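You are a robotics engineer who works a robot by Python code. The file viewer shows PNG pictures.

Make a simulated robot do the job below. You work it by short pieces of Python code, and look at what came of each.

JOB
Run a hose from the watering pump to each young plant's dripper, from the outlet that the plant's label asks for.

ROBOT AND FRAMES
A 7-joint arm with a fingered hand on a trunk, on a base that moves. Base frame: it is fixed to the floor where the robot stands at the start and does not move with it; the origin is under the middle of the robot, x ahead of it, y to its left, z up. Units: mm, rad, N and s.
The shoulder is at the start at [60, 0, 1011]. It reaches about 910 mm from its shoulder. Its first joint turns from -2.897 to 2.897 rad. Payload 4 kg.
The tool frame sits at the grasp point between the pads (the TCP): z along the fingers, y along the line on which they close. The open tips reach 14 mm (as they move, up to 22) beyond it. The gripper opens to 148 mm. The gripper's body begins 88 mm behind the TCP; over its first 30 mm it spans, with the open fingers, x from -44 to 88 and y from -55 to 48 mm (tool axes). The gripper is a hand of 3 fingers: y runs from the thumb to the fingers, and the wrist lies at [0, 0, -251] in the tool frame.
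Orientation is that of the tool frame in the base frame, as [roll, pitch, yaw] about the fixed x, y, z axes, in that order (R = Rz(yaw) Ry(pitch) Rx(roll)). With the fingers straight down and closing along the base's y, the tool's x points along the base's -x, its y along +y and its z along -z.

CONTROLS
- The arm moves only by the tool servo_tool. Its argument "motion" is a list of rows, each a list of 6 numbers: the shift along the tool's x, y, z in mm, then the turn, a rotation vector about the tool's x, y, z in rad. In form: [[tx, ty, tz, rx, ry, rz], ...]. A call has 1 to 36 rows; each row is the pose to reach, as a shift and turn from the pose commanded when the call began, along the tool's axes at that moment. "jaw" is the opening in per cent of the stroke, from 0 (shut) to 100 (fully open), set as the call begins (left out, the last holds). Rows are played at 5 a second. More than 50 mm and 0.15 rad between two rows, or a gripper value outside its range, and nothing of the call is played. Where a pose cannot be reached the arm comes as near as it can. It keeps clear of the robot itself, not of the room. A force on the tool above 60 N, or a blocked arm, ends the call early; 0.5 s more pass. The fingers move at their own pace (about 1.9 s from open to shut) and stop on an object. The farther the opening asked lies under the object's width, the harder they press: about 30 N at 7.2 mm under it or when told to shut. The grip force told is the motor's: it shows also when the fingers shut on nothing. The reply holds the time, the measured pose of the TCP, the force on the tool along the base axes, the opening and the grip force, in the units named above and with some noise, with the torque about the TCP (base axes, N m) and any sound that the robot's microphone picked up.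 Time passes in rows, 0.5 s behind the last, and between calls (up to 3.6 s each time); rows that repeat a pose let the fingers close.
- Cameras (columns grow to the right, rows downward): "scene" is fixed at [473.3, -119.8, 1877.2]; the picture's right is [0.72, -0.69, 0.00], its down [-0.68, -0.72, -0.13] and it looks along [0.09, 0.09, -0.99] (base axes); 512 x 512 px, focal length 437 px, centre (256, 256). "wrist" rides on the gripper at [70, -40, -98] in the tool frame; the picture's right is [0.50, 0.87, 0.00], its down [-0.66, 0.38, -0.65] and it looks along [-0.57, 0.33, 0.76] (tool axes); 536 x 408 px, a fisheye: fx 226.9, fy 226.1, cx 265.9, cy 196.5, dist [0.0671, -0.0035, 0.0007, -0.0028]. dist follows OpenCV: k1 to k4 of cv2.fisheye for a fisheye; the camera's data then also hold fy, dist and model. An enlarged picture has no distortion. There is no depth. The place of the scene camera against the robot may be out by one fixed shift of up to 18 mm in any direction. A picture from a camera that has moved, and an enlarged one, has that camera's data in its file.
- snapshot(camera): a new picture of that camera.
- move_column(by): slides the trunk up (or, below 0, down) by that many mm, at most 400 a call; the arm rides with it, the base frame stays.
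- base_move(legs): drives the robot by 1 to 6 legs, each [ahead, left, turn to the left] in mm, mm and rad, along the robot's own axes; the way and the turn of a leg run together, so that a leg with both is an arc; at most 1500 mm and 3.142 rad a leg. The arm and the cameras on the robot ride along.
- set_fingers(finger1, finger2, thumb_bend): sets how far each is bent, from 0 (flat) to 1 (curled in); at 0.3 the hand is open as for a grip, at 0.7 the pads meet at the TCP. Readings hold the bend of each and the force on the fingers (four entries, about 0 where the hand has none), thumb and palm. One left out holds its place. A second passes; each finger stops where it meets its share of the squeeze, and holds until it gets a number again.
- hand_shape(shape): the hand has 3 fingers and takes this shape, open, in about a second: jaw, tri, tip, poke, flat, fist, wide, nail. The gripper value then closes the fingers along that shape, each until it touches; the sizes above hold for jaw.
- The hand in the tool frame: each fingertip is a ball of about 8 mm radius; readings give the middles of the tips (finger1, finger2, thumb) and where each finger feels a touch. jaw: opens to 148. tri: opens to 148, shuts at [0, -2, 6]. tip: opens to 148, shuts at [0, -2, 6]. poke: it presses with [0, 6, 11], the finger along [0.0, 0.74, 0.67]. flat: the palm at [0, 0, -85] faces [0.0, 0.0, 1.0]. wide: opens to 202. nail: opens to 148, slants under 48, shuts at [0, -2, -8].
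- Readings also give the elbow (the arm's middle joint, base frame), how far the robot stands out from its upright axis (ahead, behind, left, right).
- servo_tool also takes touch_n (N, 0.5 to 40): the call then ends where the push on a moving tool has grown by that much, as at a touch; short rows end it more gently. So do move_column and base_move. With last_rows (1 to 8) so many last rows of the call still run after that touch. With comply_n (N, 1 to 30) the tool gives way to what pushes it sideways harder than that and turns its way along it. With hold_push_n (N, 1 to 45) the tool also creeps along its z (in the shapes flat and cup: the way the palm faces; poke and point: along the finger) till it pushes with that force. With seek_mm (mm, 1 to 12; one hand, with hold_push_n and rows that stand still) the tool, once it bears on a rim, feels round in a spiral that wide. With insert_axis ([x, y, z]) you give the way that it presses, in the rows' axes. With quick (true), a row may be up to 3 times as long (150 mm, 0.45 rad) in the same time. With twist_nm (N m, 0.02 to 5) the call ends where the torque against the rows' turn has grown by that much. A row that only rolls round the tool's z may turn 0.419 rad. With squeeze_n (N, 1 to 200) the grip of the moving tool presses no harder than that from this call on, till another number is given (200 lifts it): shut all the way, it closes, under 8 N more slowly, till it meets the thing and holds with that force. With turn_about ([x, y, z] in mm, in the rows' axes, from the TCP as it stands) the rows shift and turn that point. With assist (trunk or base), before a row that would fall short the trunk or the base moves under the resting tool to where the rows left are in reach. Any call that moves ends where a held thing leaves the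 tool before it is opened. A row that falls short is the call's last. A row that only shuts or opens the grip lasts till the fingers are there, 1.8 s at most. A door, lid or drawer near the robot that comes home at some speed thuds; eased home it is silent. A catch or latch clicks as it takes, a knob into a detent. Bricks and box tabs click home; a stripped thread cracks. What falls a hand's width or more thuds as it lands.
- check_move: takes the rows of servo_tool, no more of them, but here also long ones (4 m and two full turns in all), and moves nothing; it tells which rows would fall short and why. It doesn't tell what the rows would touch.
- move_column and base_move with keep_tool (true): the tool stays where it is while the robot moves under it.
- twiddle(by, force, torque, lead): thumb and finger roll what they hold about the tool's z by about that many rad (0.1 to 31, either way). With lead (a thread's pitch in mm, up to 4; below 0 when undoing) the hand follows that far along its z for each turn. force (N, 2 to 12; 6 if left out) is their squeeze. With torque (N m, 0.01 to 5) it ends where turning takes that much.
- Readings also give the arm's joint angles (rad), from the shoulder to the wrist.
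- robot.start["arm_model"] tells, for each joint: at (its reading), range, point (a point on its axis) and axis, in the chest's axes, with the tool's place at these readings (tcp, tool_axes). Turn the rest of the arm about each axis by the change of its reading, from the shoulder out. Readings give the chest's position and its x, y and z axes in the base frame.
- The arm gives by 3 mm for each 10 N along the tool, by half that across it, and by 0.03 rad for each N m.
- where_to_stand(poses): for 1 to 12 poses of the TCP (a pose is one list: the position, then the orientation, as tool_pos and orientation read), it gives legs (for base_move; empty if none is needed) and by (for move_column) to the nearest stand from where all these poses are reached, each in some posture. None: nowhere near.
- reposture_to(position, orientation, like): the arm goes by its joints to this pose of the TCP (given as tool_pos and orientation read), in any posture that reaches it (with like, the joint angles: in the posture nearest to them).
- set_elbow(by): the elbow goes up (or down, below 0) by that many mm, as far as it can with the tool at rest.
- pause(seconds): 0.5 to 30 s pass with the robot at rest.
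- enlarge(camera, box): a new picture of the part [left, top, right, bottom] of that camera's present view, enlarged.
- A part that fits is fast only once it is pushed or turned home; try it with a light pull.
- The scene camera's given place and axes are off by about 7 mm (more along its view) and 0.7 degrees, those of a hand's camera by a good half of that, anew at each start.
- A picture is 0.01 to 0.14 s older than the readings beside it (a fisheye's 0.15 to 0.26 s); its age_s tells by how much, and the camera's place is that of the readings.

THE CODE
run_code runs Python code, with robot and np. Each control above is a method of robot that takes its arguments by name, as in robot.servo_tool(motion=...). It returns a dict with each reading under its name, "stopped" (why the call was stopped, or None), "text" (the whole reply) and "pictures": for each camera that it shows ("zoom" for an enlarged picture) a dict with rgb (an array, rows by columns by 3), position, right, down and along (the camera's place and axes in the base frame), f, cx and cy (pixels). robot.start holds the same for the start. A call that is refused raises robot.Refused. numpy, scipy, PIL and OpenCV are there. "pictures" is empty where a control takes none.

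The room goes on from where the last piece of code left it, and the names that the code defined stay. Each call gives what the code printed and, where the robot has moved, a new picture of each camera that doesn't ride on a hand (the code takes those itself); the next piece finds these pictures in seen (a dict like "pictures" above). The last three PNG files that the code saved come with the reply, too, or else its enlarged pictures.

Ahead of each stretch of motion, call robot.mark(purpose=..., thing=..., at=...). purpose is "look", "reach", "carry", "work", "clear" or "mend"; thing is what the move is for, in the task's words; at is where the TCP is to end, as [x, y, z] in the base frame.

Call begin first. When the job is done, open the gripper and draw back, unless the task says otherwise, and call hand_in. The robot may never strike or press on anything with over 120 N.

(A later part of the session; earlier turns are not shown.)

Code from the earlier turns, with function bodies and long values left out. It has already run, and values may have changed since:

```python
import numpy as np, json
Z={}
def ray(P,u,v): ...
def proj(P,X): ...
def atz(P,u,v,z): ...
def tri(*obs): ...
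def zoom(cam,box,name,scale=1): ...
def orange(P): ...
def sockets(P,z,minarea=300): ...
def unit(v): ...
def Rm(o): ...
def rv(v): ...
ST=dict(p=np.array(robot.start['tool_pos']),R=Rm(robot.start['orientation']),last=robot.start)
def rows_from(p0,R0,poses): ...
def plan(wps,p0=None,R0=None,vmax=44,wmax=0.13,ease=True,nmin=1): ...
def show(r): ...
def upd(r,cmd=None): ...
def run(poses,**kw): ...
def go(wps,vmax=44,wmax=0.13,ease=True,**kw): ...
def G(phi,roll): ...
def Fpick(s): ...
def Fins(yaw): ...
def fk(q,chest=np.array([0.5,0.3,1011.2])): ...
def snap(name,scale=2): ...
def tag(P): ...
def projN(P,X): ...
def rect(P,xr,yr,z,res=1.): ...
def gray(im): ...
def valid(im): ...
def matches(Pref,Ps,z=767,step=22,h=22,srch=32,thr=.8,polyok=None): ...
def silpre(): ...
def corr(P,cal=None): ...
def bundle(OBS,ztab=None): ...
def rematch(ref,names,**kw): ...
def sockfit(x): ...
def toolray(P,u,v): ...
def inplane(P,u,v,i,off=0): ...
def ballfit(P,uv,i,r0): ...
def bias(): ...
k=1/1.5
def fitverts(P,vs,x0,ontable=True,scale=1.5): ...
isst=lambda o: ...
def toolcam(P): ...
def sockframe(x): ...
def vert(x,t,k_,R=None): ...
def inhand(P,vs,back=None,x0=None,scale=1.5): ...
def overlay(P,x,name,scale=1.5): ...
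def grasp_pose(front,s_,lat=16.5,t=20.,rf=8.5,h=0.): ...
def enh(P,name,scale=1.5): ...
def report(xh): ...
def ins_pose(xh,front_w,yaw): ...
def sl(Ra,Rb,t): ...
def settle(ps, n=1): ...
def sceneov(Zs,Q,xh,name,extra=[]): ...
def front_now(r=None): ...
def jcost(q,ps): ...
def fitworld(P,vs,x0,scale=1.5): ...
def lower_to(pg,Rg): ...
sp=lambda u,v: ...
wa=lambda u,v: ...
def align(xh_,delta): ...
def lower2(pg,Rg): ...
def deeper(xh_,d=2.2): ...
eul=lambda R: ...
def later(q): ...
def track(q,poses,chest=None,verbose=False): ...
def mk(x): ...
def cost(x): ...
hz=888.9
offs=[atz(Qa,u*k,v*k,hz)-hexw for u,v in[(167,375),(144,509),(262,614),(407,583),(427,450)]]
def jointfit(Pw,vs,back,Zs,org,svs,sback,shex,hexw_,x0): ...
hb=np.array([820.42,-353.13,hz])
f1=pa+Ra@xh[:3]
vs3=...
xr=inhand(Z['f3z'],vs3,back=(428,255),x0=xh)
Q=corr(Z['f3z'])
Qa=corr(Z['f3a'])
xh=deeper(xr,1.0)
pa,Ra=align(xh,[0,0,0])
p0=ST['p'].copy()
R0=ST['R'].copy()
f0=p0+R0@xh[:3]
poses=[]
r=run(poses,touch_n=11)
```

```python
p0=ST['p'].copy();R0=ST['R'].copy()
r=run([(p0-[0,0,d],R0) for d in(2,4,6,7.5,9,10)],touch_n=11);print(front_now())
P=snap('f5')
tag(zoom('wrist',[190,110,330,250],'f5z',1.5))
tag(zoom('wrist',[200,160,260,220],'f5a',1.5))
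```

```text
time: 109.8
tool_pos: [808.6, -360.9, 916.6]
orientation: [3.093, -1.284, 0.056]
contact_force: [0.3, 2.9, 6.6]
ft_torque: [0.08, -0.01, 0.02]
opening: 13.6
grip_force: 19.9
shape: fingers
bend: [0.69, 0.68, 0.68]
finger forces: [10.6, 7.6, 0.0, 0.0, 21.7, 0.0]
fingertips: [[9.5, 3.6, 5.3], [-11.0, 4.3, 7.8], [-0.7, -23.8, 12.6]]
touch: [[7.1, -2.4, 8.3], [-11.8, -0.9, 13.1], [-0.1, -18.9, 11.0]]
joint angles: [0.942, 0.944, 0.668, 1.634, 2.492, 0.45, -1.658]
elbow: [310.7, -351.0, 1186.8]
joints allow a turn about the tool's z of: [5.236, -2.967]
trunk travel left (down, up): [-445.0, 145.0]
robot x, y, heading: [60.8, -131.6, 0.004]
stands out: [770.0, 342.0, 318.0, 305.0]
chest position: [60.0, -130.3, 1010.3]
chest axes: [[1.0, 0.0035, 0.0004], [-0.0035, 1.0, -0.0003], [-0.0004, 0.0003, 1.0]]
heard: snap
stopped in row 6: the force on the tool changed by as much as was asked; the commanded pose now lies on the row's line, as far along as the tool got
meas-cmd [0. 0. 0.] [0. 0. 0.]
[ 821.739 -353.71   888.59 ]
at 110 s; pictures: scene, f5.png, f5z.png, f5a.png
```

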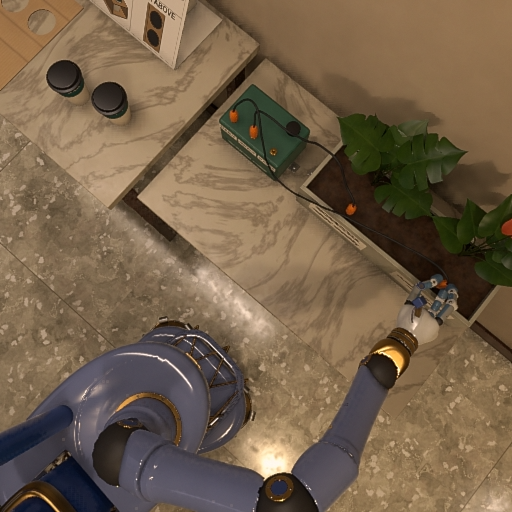

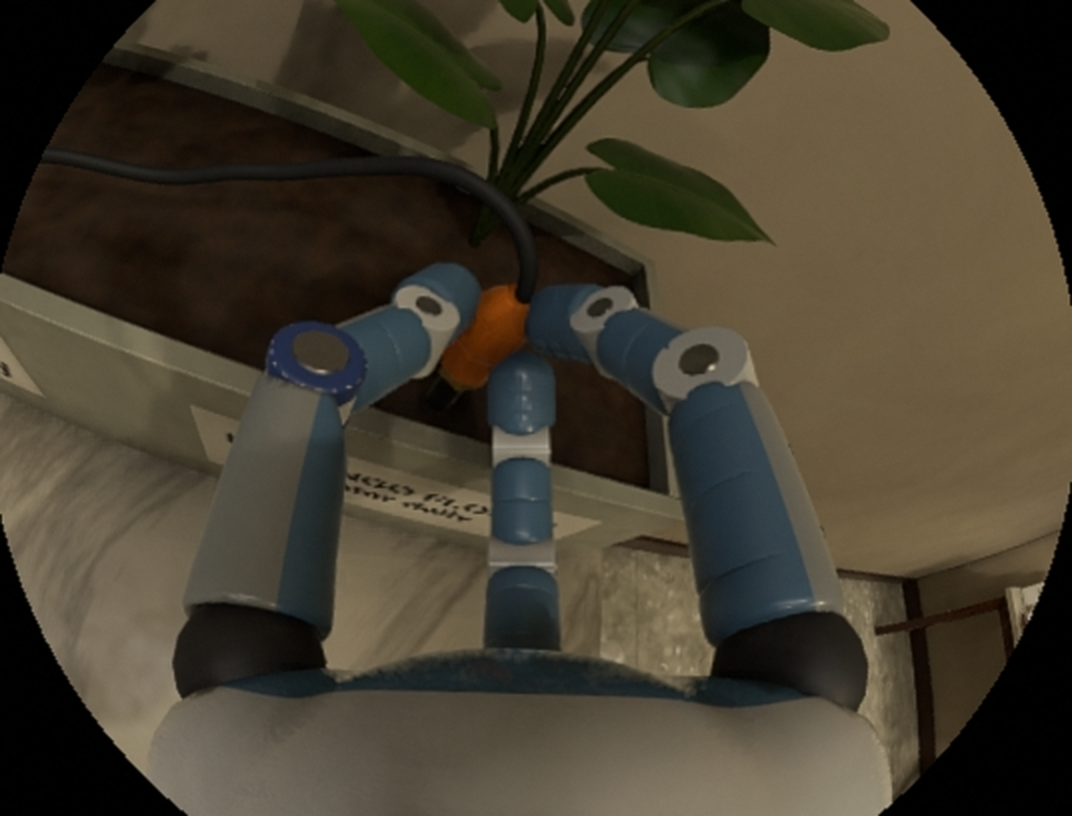

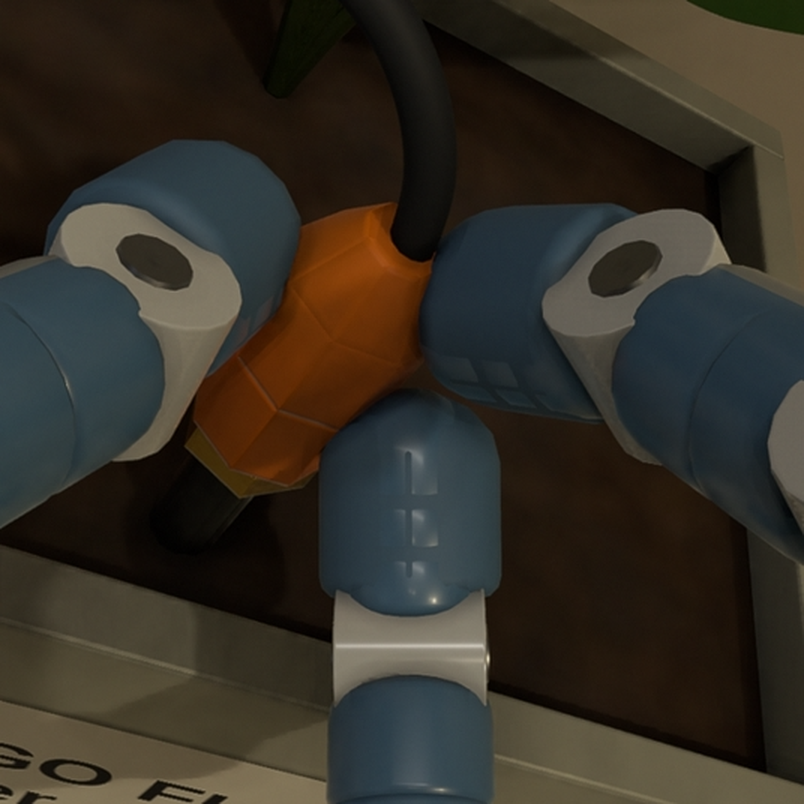

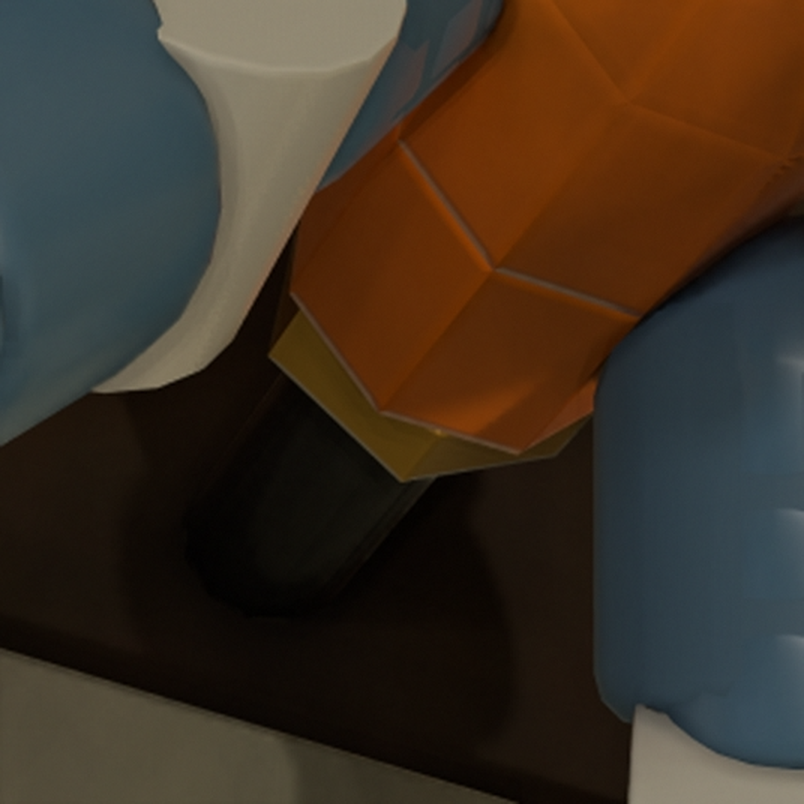

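```python
ST['R']=R0.copy();p0=ST['p'].copy()
r=run([(p0+[0,0,d],R0) for d in(3,6,8,9)])
print('pull',r['contact_force'])
tag(zoom('wrist',[200,160,260,220],'f6a',1.5))
if r['contact_force'][2]<-2.5:
    p0=ST['p'].copy();zt=R0[:,2];yt=R0[:,1]
    w2=p0-zt*40+yt*7+[0,0,3]
    robot.mark(purpose='clear',thing='socket on the flamingo flower dripper',at=w2.tolist())
    r=robot.set_fingers(thumb_bend=.52);upd(r);print(r['tool_pos'],r['contact_force'],r['fingertips'])
    r=run([(p0-zt*3+yt*5+[0,0,1],R0),(p0-zt*16+yt*7+[0,0,2],R0),(w2,R0)])
    P=snap('f7')
```

```text
time: 110.9
tool_pos: [808.0, -362.7, 920.0]
orientation: [3.078, -1.276, 0.072]
contact_force: [0.5, 0.3, -8.2]
ft_torque: [-0.12, 0.11, 0.01]
opening: 13.0
grip_force: 17.4
shape: fingers
bend: [0.7, 0.66, 0.68]
finger forces: [9.9, 7.1, 0.0, 0.0, 18.6, 0.0]
fingertips: [[5.7, 3.4, 5.5], [-13.5, 3.5, 8.3], [-0.7, -23.8, 12.6]]
touch: [[5.5, -2.5, 7.3], [-12.5, -1.9, 13.1], [-1.6, -19.2, 11.4]]
joint angles: [0.944, 0.929, 0.668, 1.635, 2.489, 0.433, -1.649]
elbow: [306.3, -351.6, 1190.0]
joints allow a turn about the tool's z of: [5.236, -2.967]
trunk travel left (down, up): [-445.0, 145.0]
robot x, y, heading: [60.9, -131.6, 0.004]
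stands out: [770.0, 342.0, 318.0, 305.0]
chest position: [61.3, -130.6, 1008.9]
chest axes: [[1.0, 0.0034, -0.0008], [-0.0034, 1.0, 0.0002], [0.0008, -0.0002, 1.0]]
meas-cmd [-0.6 -1.8 -5.6] [0.002 0.001 0.006]
pull [0.5, 0.3, -8.2]
meas-cmd [-1.2 -5.2 -0.6] [ 0.005 -0.009 -0.002]
[807.4, -366.1, 925.0] [0.8, -4.2, 1.1] [[5.9, -9.3, 2.1], [-6.4, 3.6, 6.2], [0.1, -54.1, 7.6]]
time: 113.3
tool_pos: [769.9, -369.2, 935.6]
orientation: [3.064, -1.276, 0.08]
contact_force: [-0.4, 0.0, -1.0]
ft_torque: [-0.02, -0.01, -0.03]
opening: 16.3
grip_force: 0.2
shape: fingers
bend: [0.76, 0.7, 0.51]
finger forces: [0.0, 0.0, 0.1, 0.0, 0.0, 0.0]
fingertips: [[2.2, -12.9, -1.7], [-6.5, 4.8, 6.1], [0.2, -44.2, 7.1]]
joint angles: [1.049, 0.841, 0.703, 1.775, 2.463, 0.471, -1.634]
elbow: [276.0, -355.4, 1215.0]
joints allow a turn about the tool's z of: [5.236, -2.967]
trunk travel left (down, up): [-445.0, 145.0]
robot x, y, heading: [60.9, -131.5, 0.004]
stands out: [726.0, 342.0, 318.0, 308.0]
chest position: [60.5, -131.7, 1009.3]
chest axes: [[1.0, 0.0037, -0.0003], [-0.0037, 1.0, -0.0001], [0.0003, 0.0001, 1.0]]
meas-cmd [-0.448 -1.324 -4.711] [-0.002  0.001  0.   ]
at 113 s; pictures: scene, f6a.png, f7.png
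```

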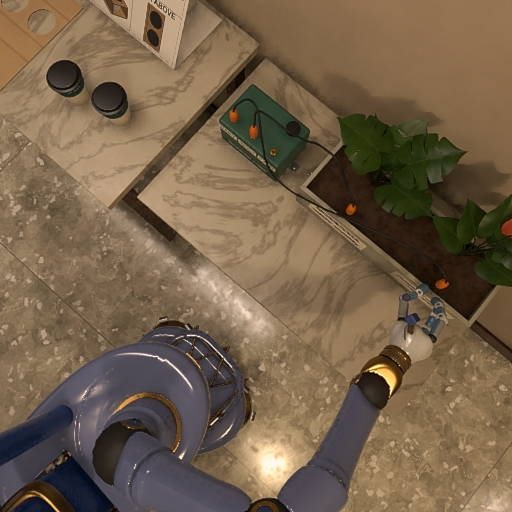

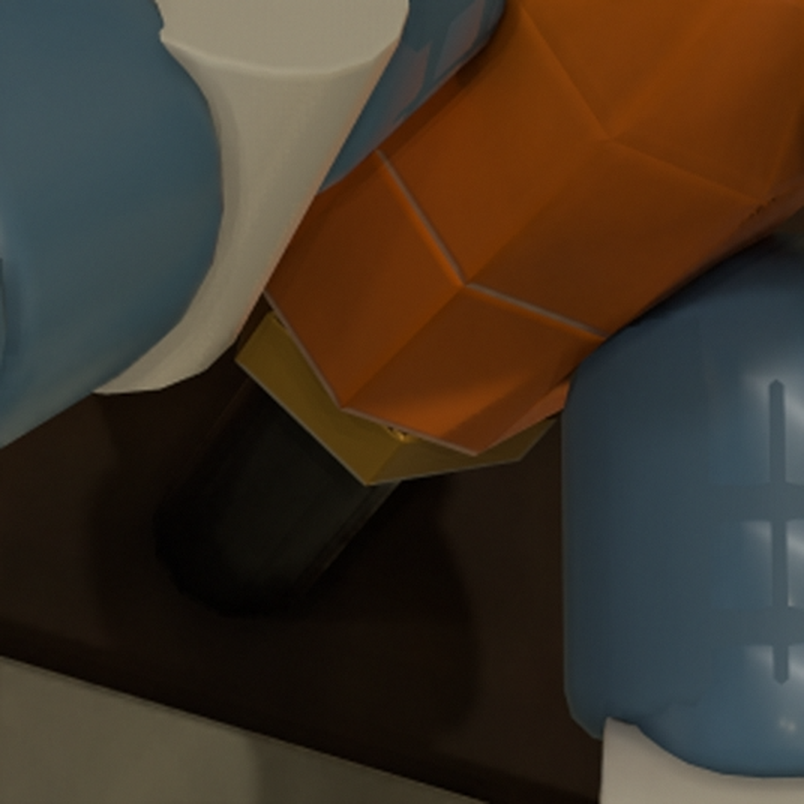

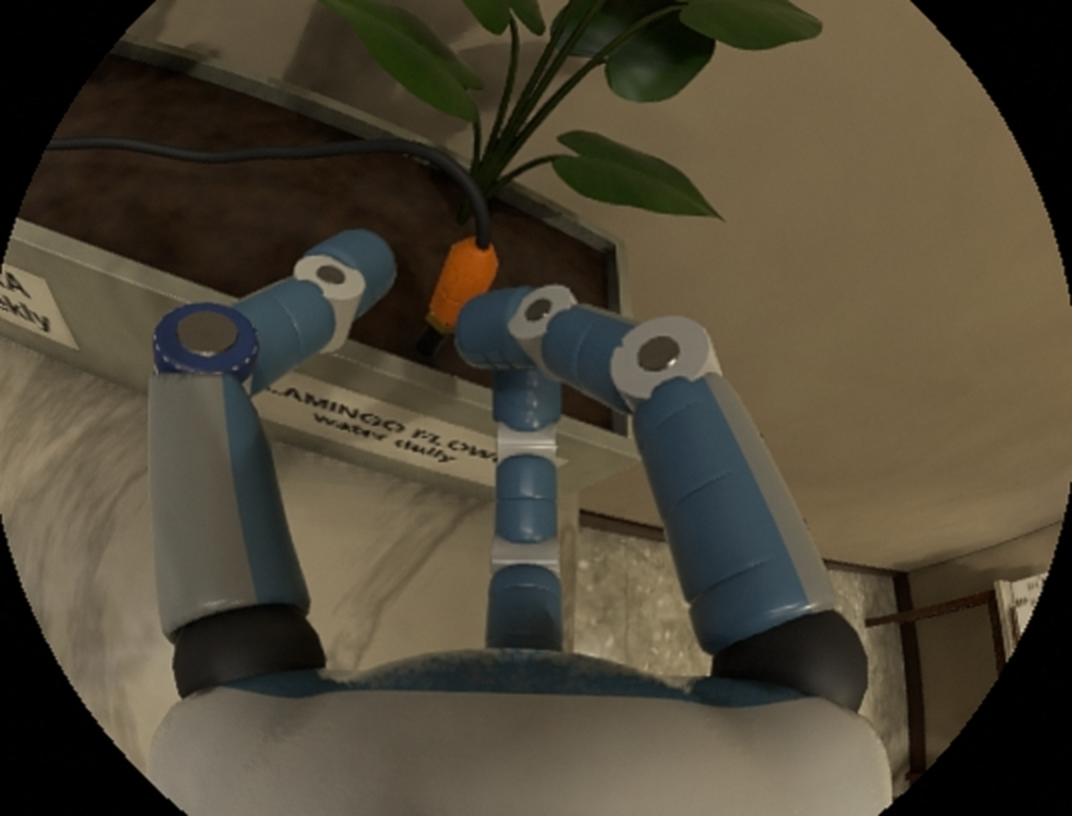

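```python
import inspect
print(ST['p'], ST['R'])
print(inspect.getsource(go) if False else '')
p1=np.array([700,-370,962.]); p2=np.array([640,-370,1000.])
poses=plan([(p1,ST['R']),(p2,ST['R'])])
rows=rows_from(ST['p'],ST['R'],poses)
print(len(rows)); print(np.round(np.array(rows),2))
print(robot.check_move(motion=[list(map(float,r)) for r in rows])['text'])
```

```text
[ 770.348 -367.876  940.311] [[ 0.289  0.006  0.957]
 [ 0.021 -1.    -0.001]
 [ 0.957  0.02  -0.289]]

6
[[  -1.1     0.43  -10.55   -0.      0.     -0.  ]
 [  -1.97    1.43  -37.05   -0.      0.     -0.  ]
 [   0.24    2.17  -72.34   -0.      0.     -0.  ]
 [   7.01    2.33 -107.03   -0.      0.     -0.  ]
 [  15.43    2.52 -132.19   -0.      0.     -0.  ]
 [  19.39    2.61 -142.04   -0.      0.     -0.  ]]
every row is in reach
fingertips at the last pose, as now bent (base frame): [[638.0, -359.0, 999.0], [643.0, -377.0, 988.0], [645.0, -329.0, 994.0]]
at 113 s; pictures: scene
```

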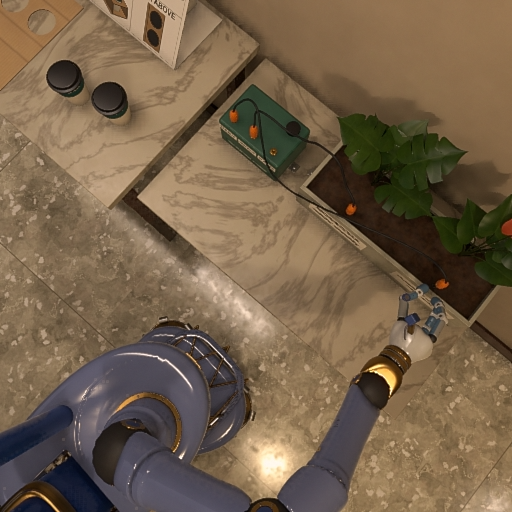

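```python
robot.mark(purpose='clear', thing="hose on the flamingo flower's dripper", at=[640,-370,1000])
r=run(poses, jaw=100)
try: print(r['text'])
except Exception as e: print(r)
zoom('scene',[210,75,320,185],'f_pump.png',1)
zoom('scene',[320,175,390,245],'f_mon.png',1)
zoom('scene',[410,250,480,320],'f_fla.png',1)
```

```text
time: 114.9
tool_pos: [637.9, -372.2, 996.5]
orientation: [3.062, -1.276, 0.082]
contact_force: [0.0, -0.4, 0.8]
ft_torque: [0.01, -0.01, 0.0]
opening: 146.5
grip_force: 0.2
shape: jaw
bend: [0.3, 0.3, 0.31]
finger forces: [0.0, 0.1, 0.1, 0.0, 0.0, 0.0]
fingertips: [[70.3, 41.5, 6.7], [-71.5, 41.1, 6.5], [-0.6, -81.7, 5.8]]
joint angles: [1.463, 0.513, 0.88, 2.168, 2.232, 0.569, -1.388]
elbow: [170.6, -310.1, 1292.4]
joints allow a turn about the tool's z of: [5.236, -1.745]
trunk travel left (down, up): [-445.0, 145.0]
robot x, y, heading: [60.9, -131.5, 0.004]
stands out: [614.0, 342.0, 318.0, 305.0]
chest position: [60.3, -131.8, 1008.8]
chest axes: [[1.0, 0.0036, 0.0], [-0.0036, 1.0, 0.0], [0.0, 0.0, 1.0]]
meas-cmd [-2.1 -2.2 -3.5] [-0.003  0.     0.   ]
time: 114.9
tool_pos: [637.9, -372.2, 996.5]
orientation: [3.062, -1.276, 0.082]
contact_force: [0.0, -0.4, 0.8]
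ft_torque: [0.01, -0.01, 0.0]
opening: 146.5
grip_force: 0.2
shape: jaw
bend: [0.3, 0.3, 0.31]
finger forces: [0.0, 0.1, 0.1, 0.0, 0.0, 0.0]
fingertips: [[70.3, 41.5, 6.7], [-71.5, 41.1, 6.5], [-0.6, -81.7, 5.8]]
joint angles: [1.463, 0.513, 0.88, 2.168, 2.232, 0.569, -1.388]
elbow: [170.6, -310.1, 1292.4]
joints allow a turn about the tool's z of: [5.236, -1.745]
trunk travel left (down, up): [-445.0, 145.0]
robot x, y, heading: [60.9, -131.5, 0.004]
stands out: [614.0, 342.0, 318.0, 305.0]
chest position: [60.3, -131.8, 1008.8]
chest axes: [[1.0, 0.0036, 0.0], [-0.0036, 1.0, 0.0], [0.0, 0.0, 1.0]]
at 115 s; pictures: scene, f_pump.png.png, f_mon.png.png, f_fla.png.png
```

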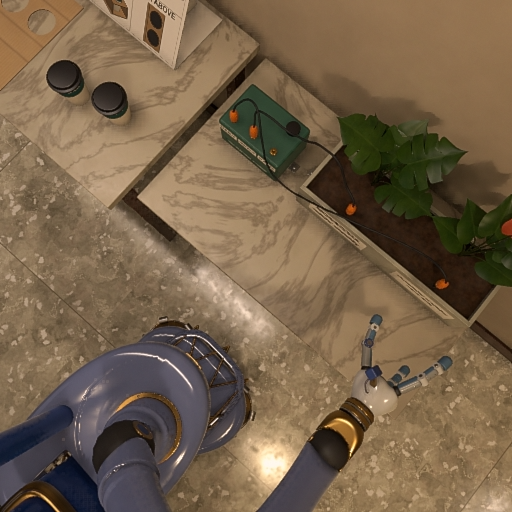

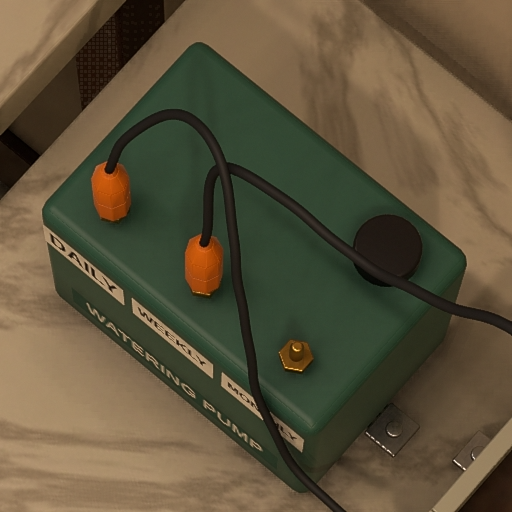

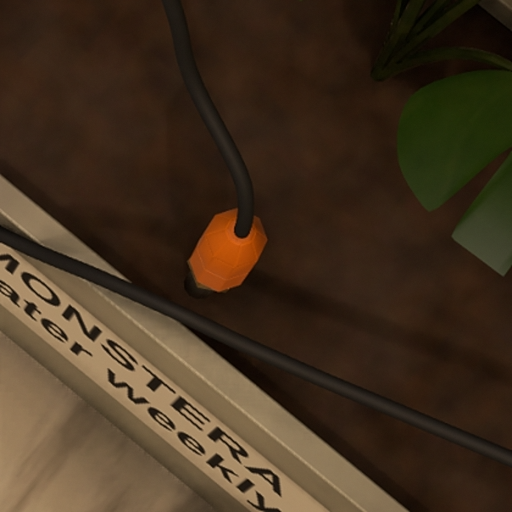

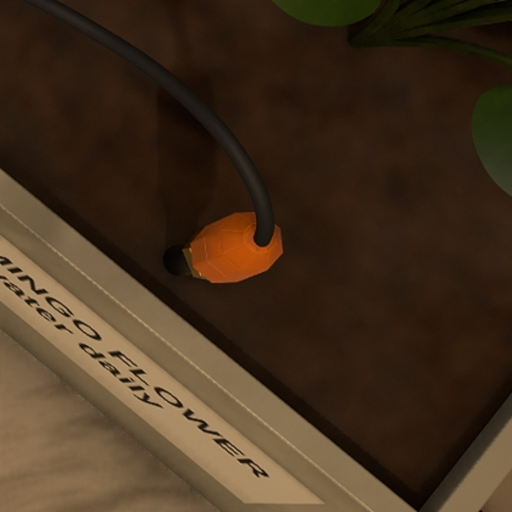

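```python
s=snap('f_wrist')
zoom('scene',[200,60,512,372],'f_all',1)
```

```text
at 115 s; pictures: f_wrist.png, f_all.png
```

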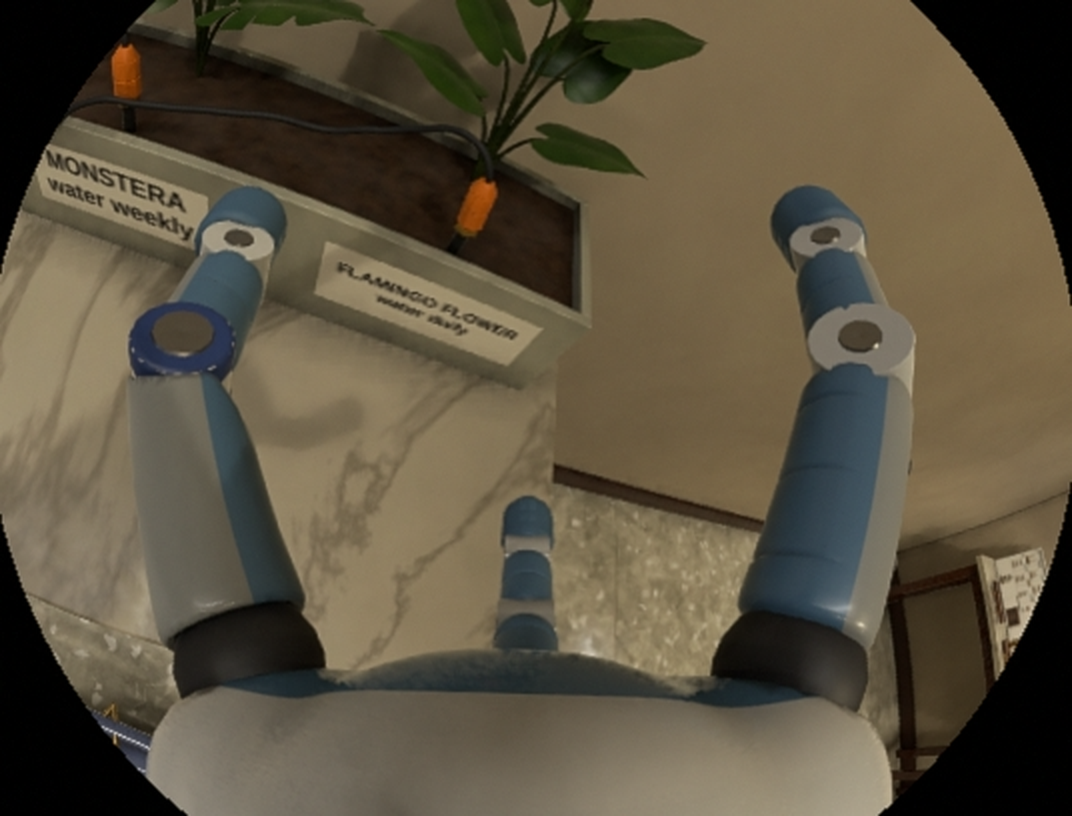

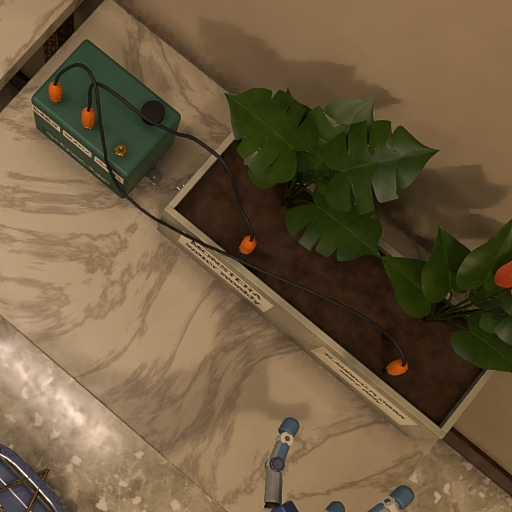

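Request:
hand_in()

```text
Handed in.
```

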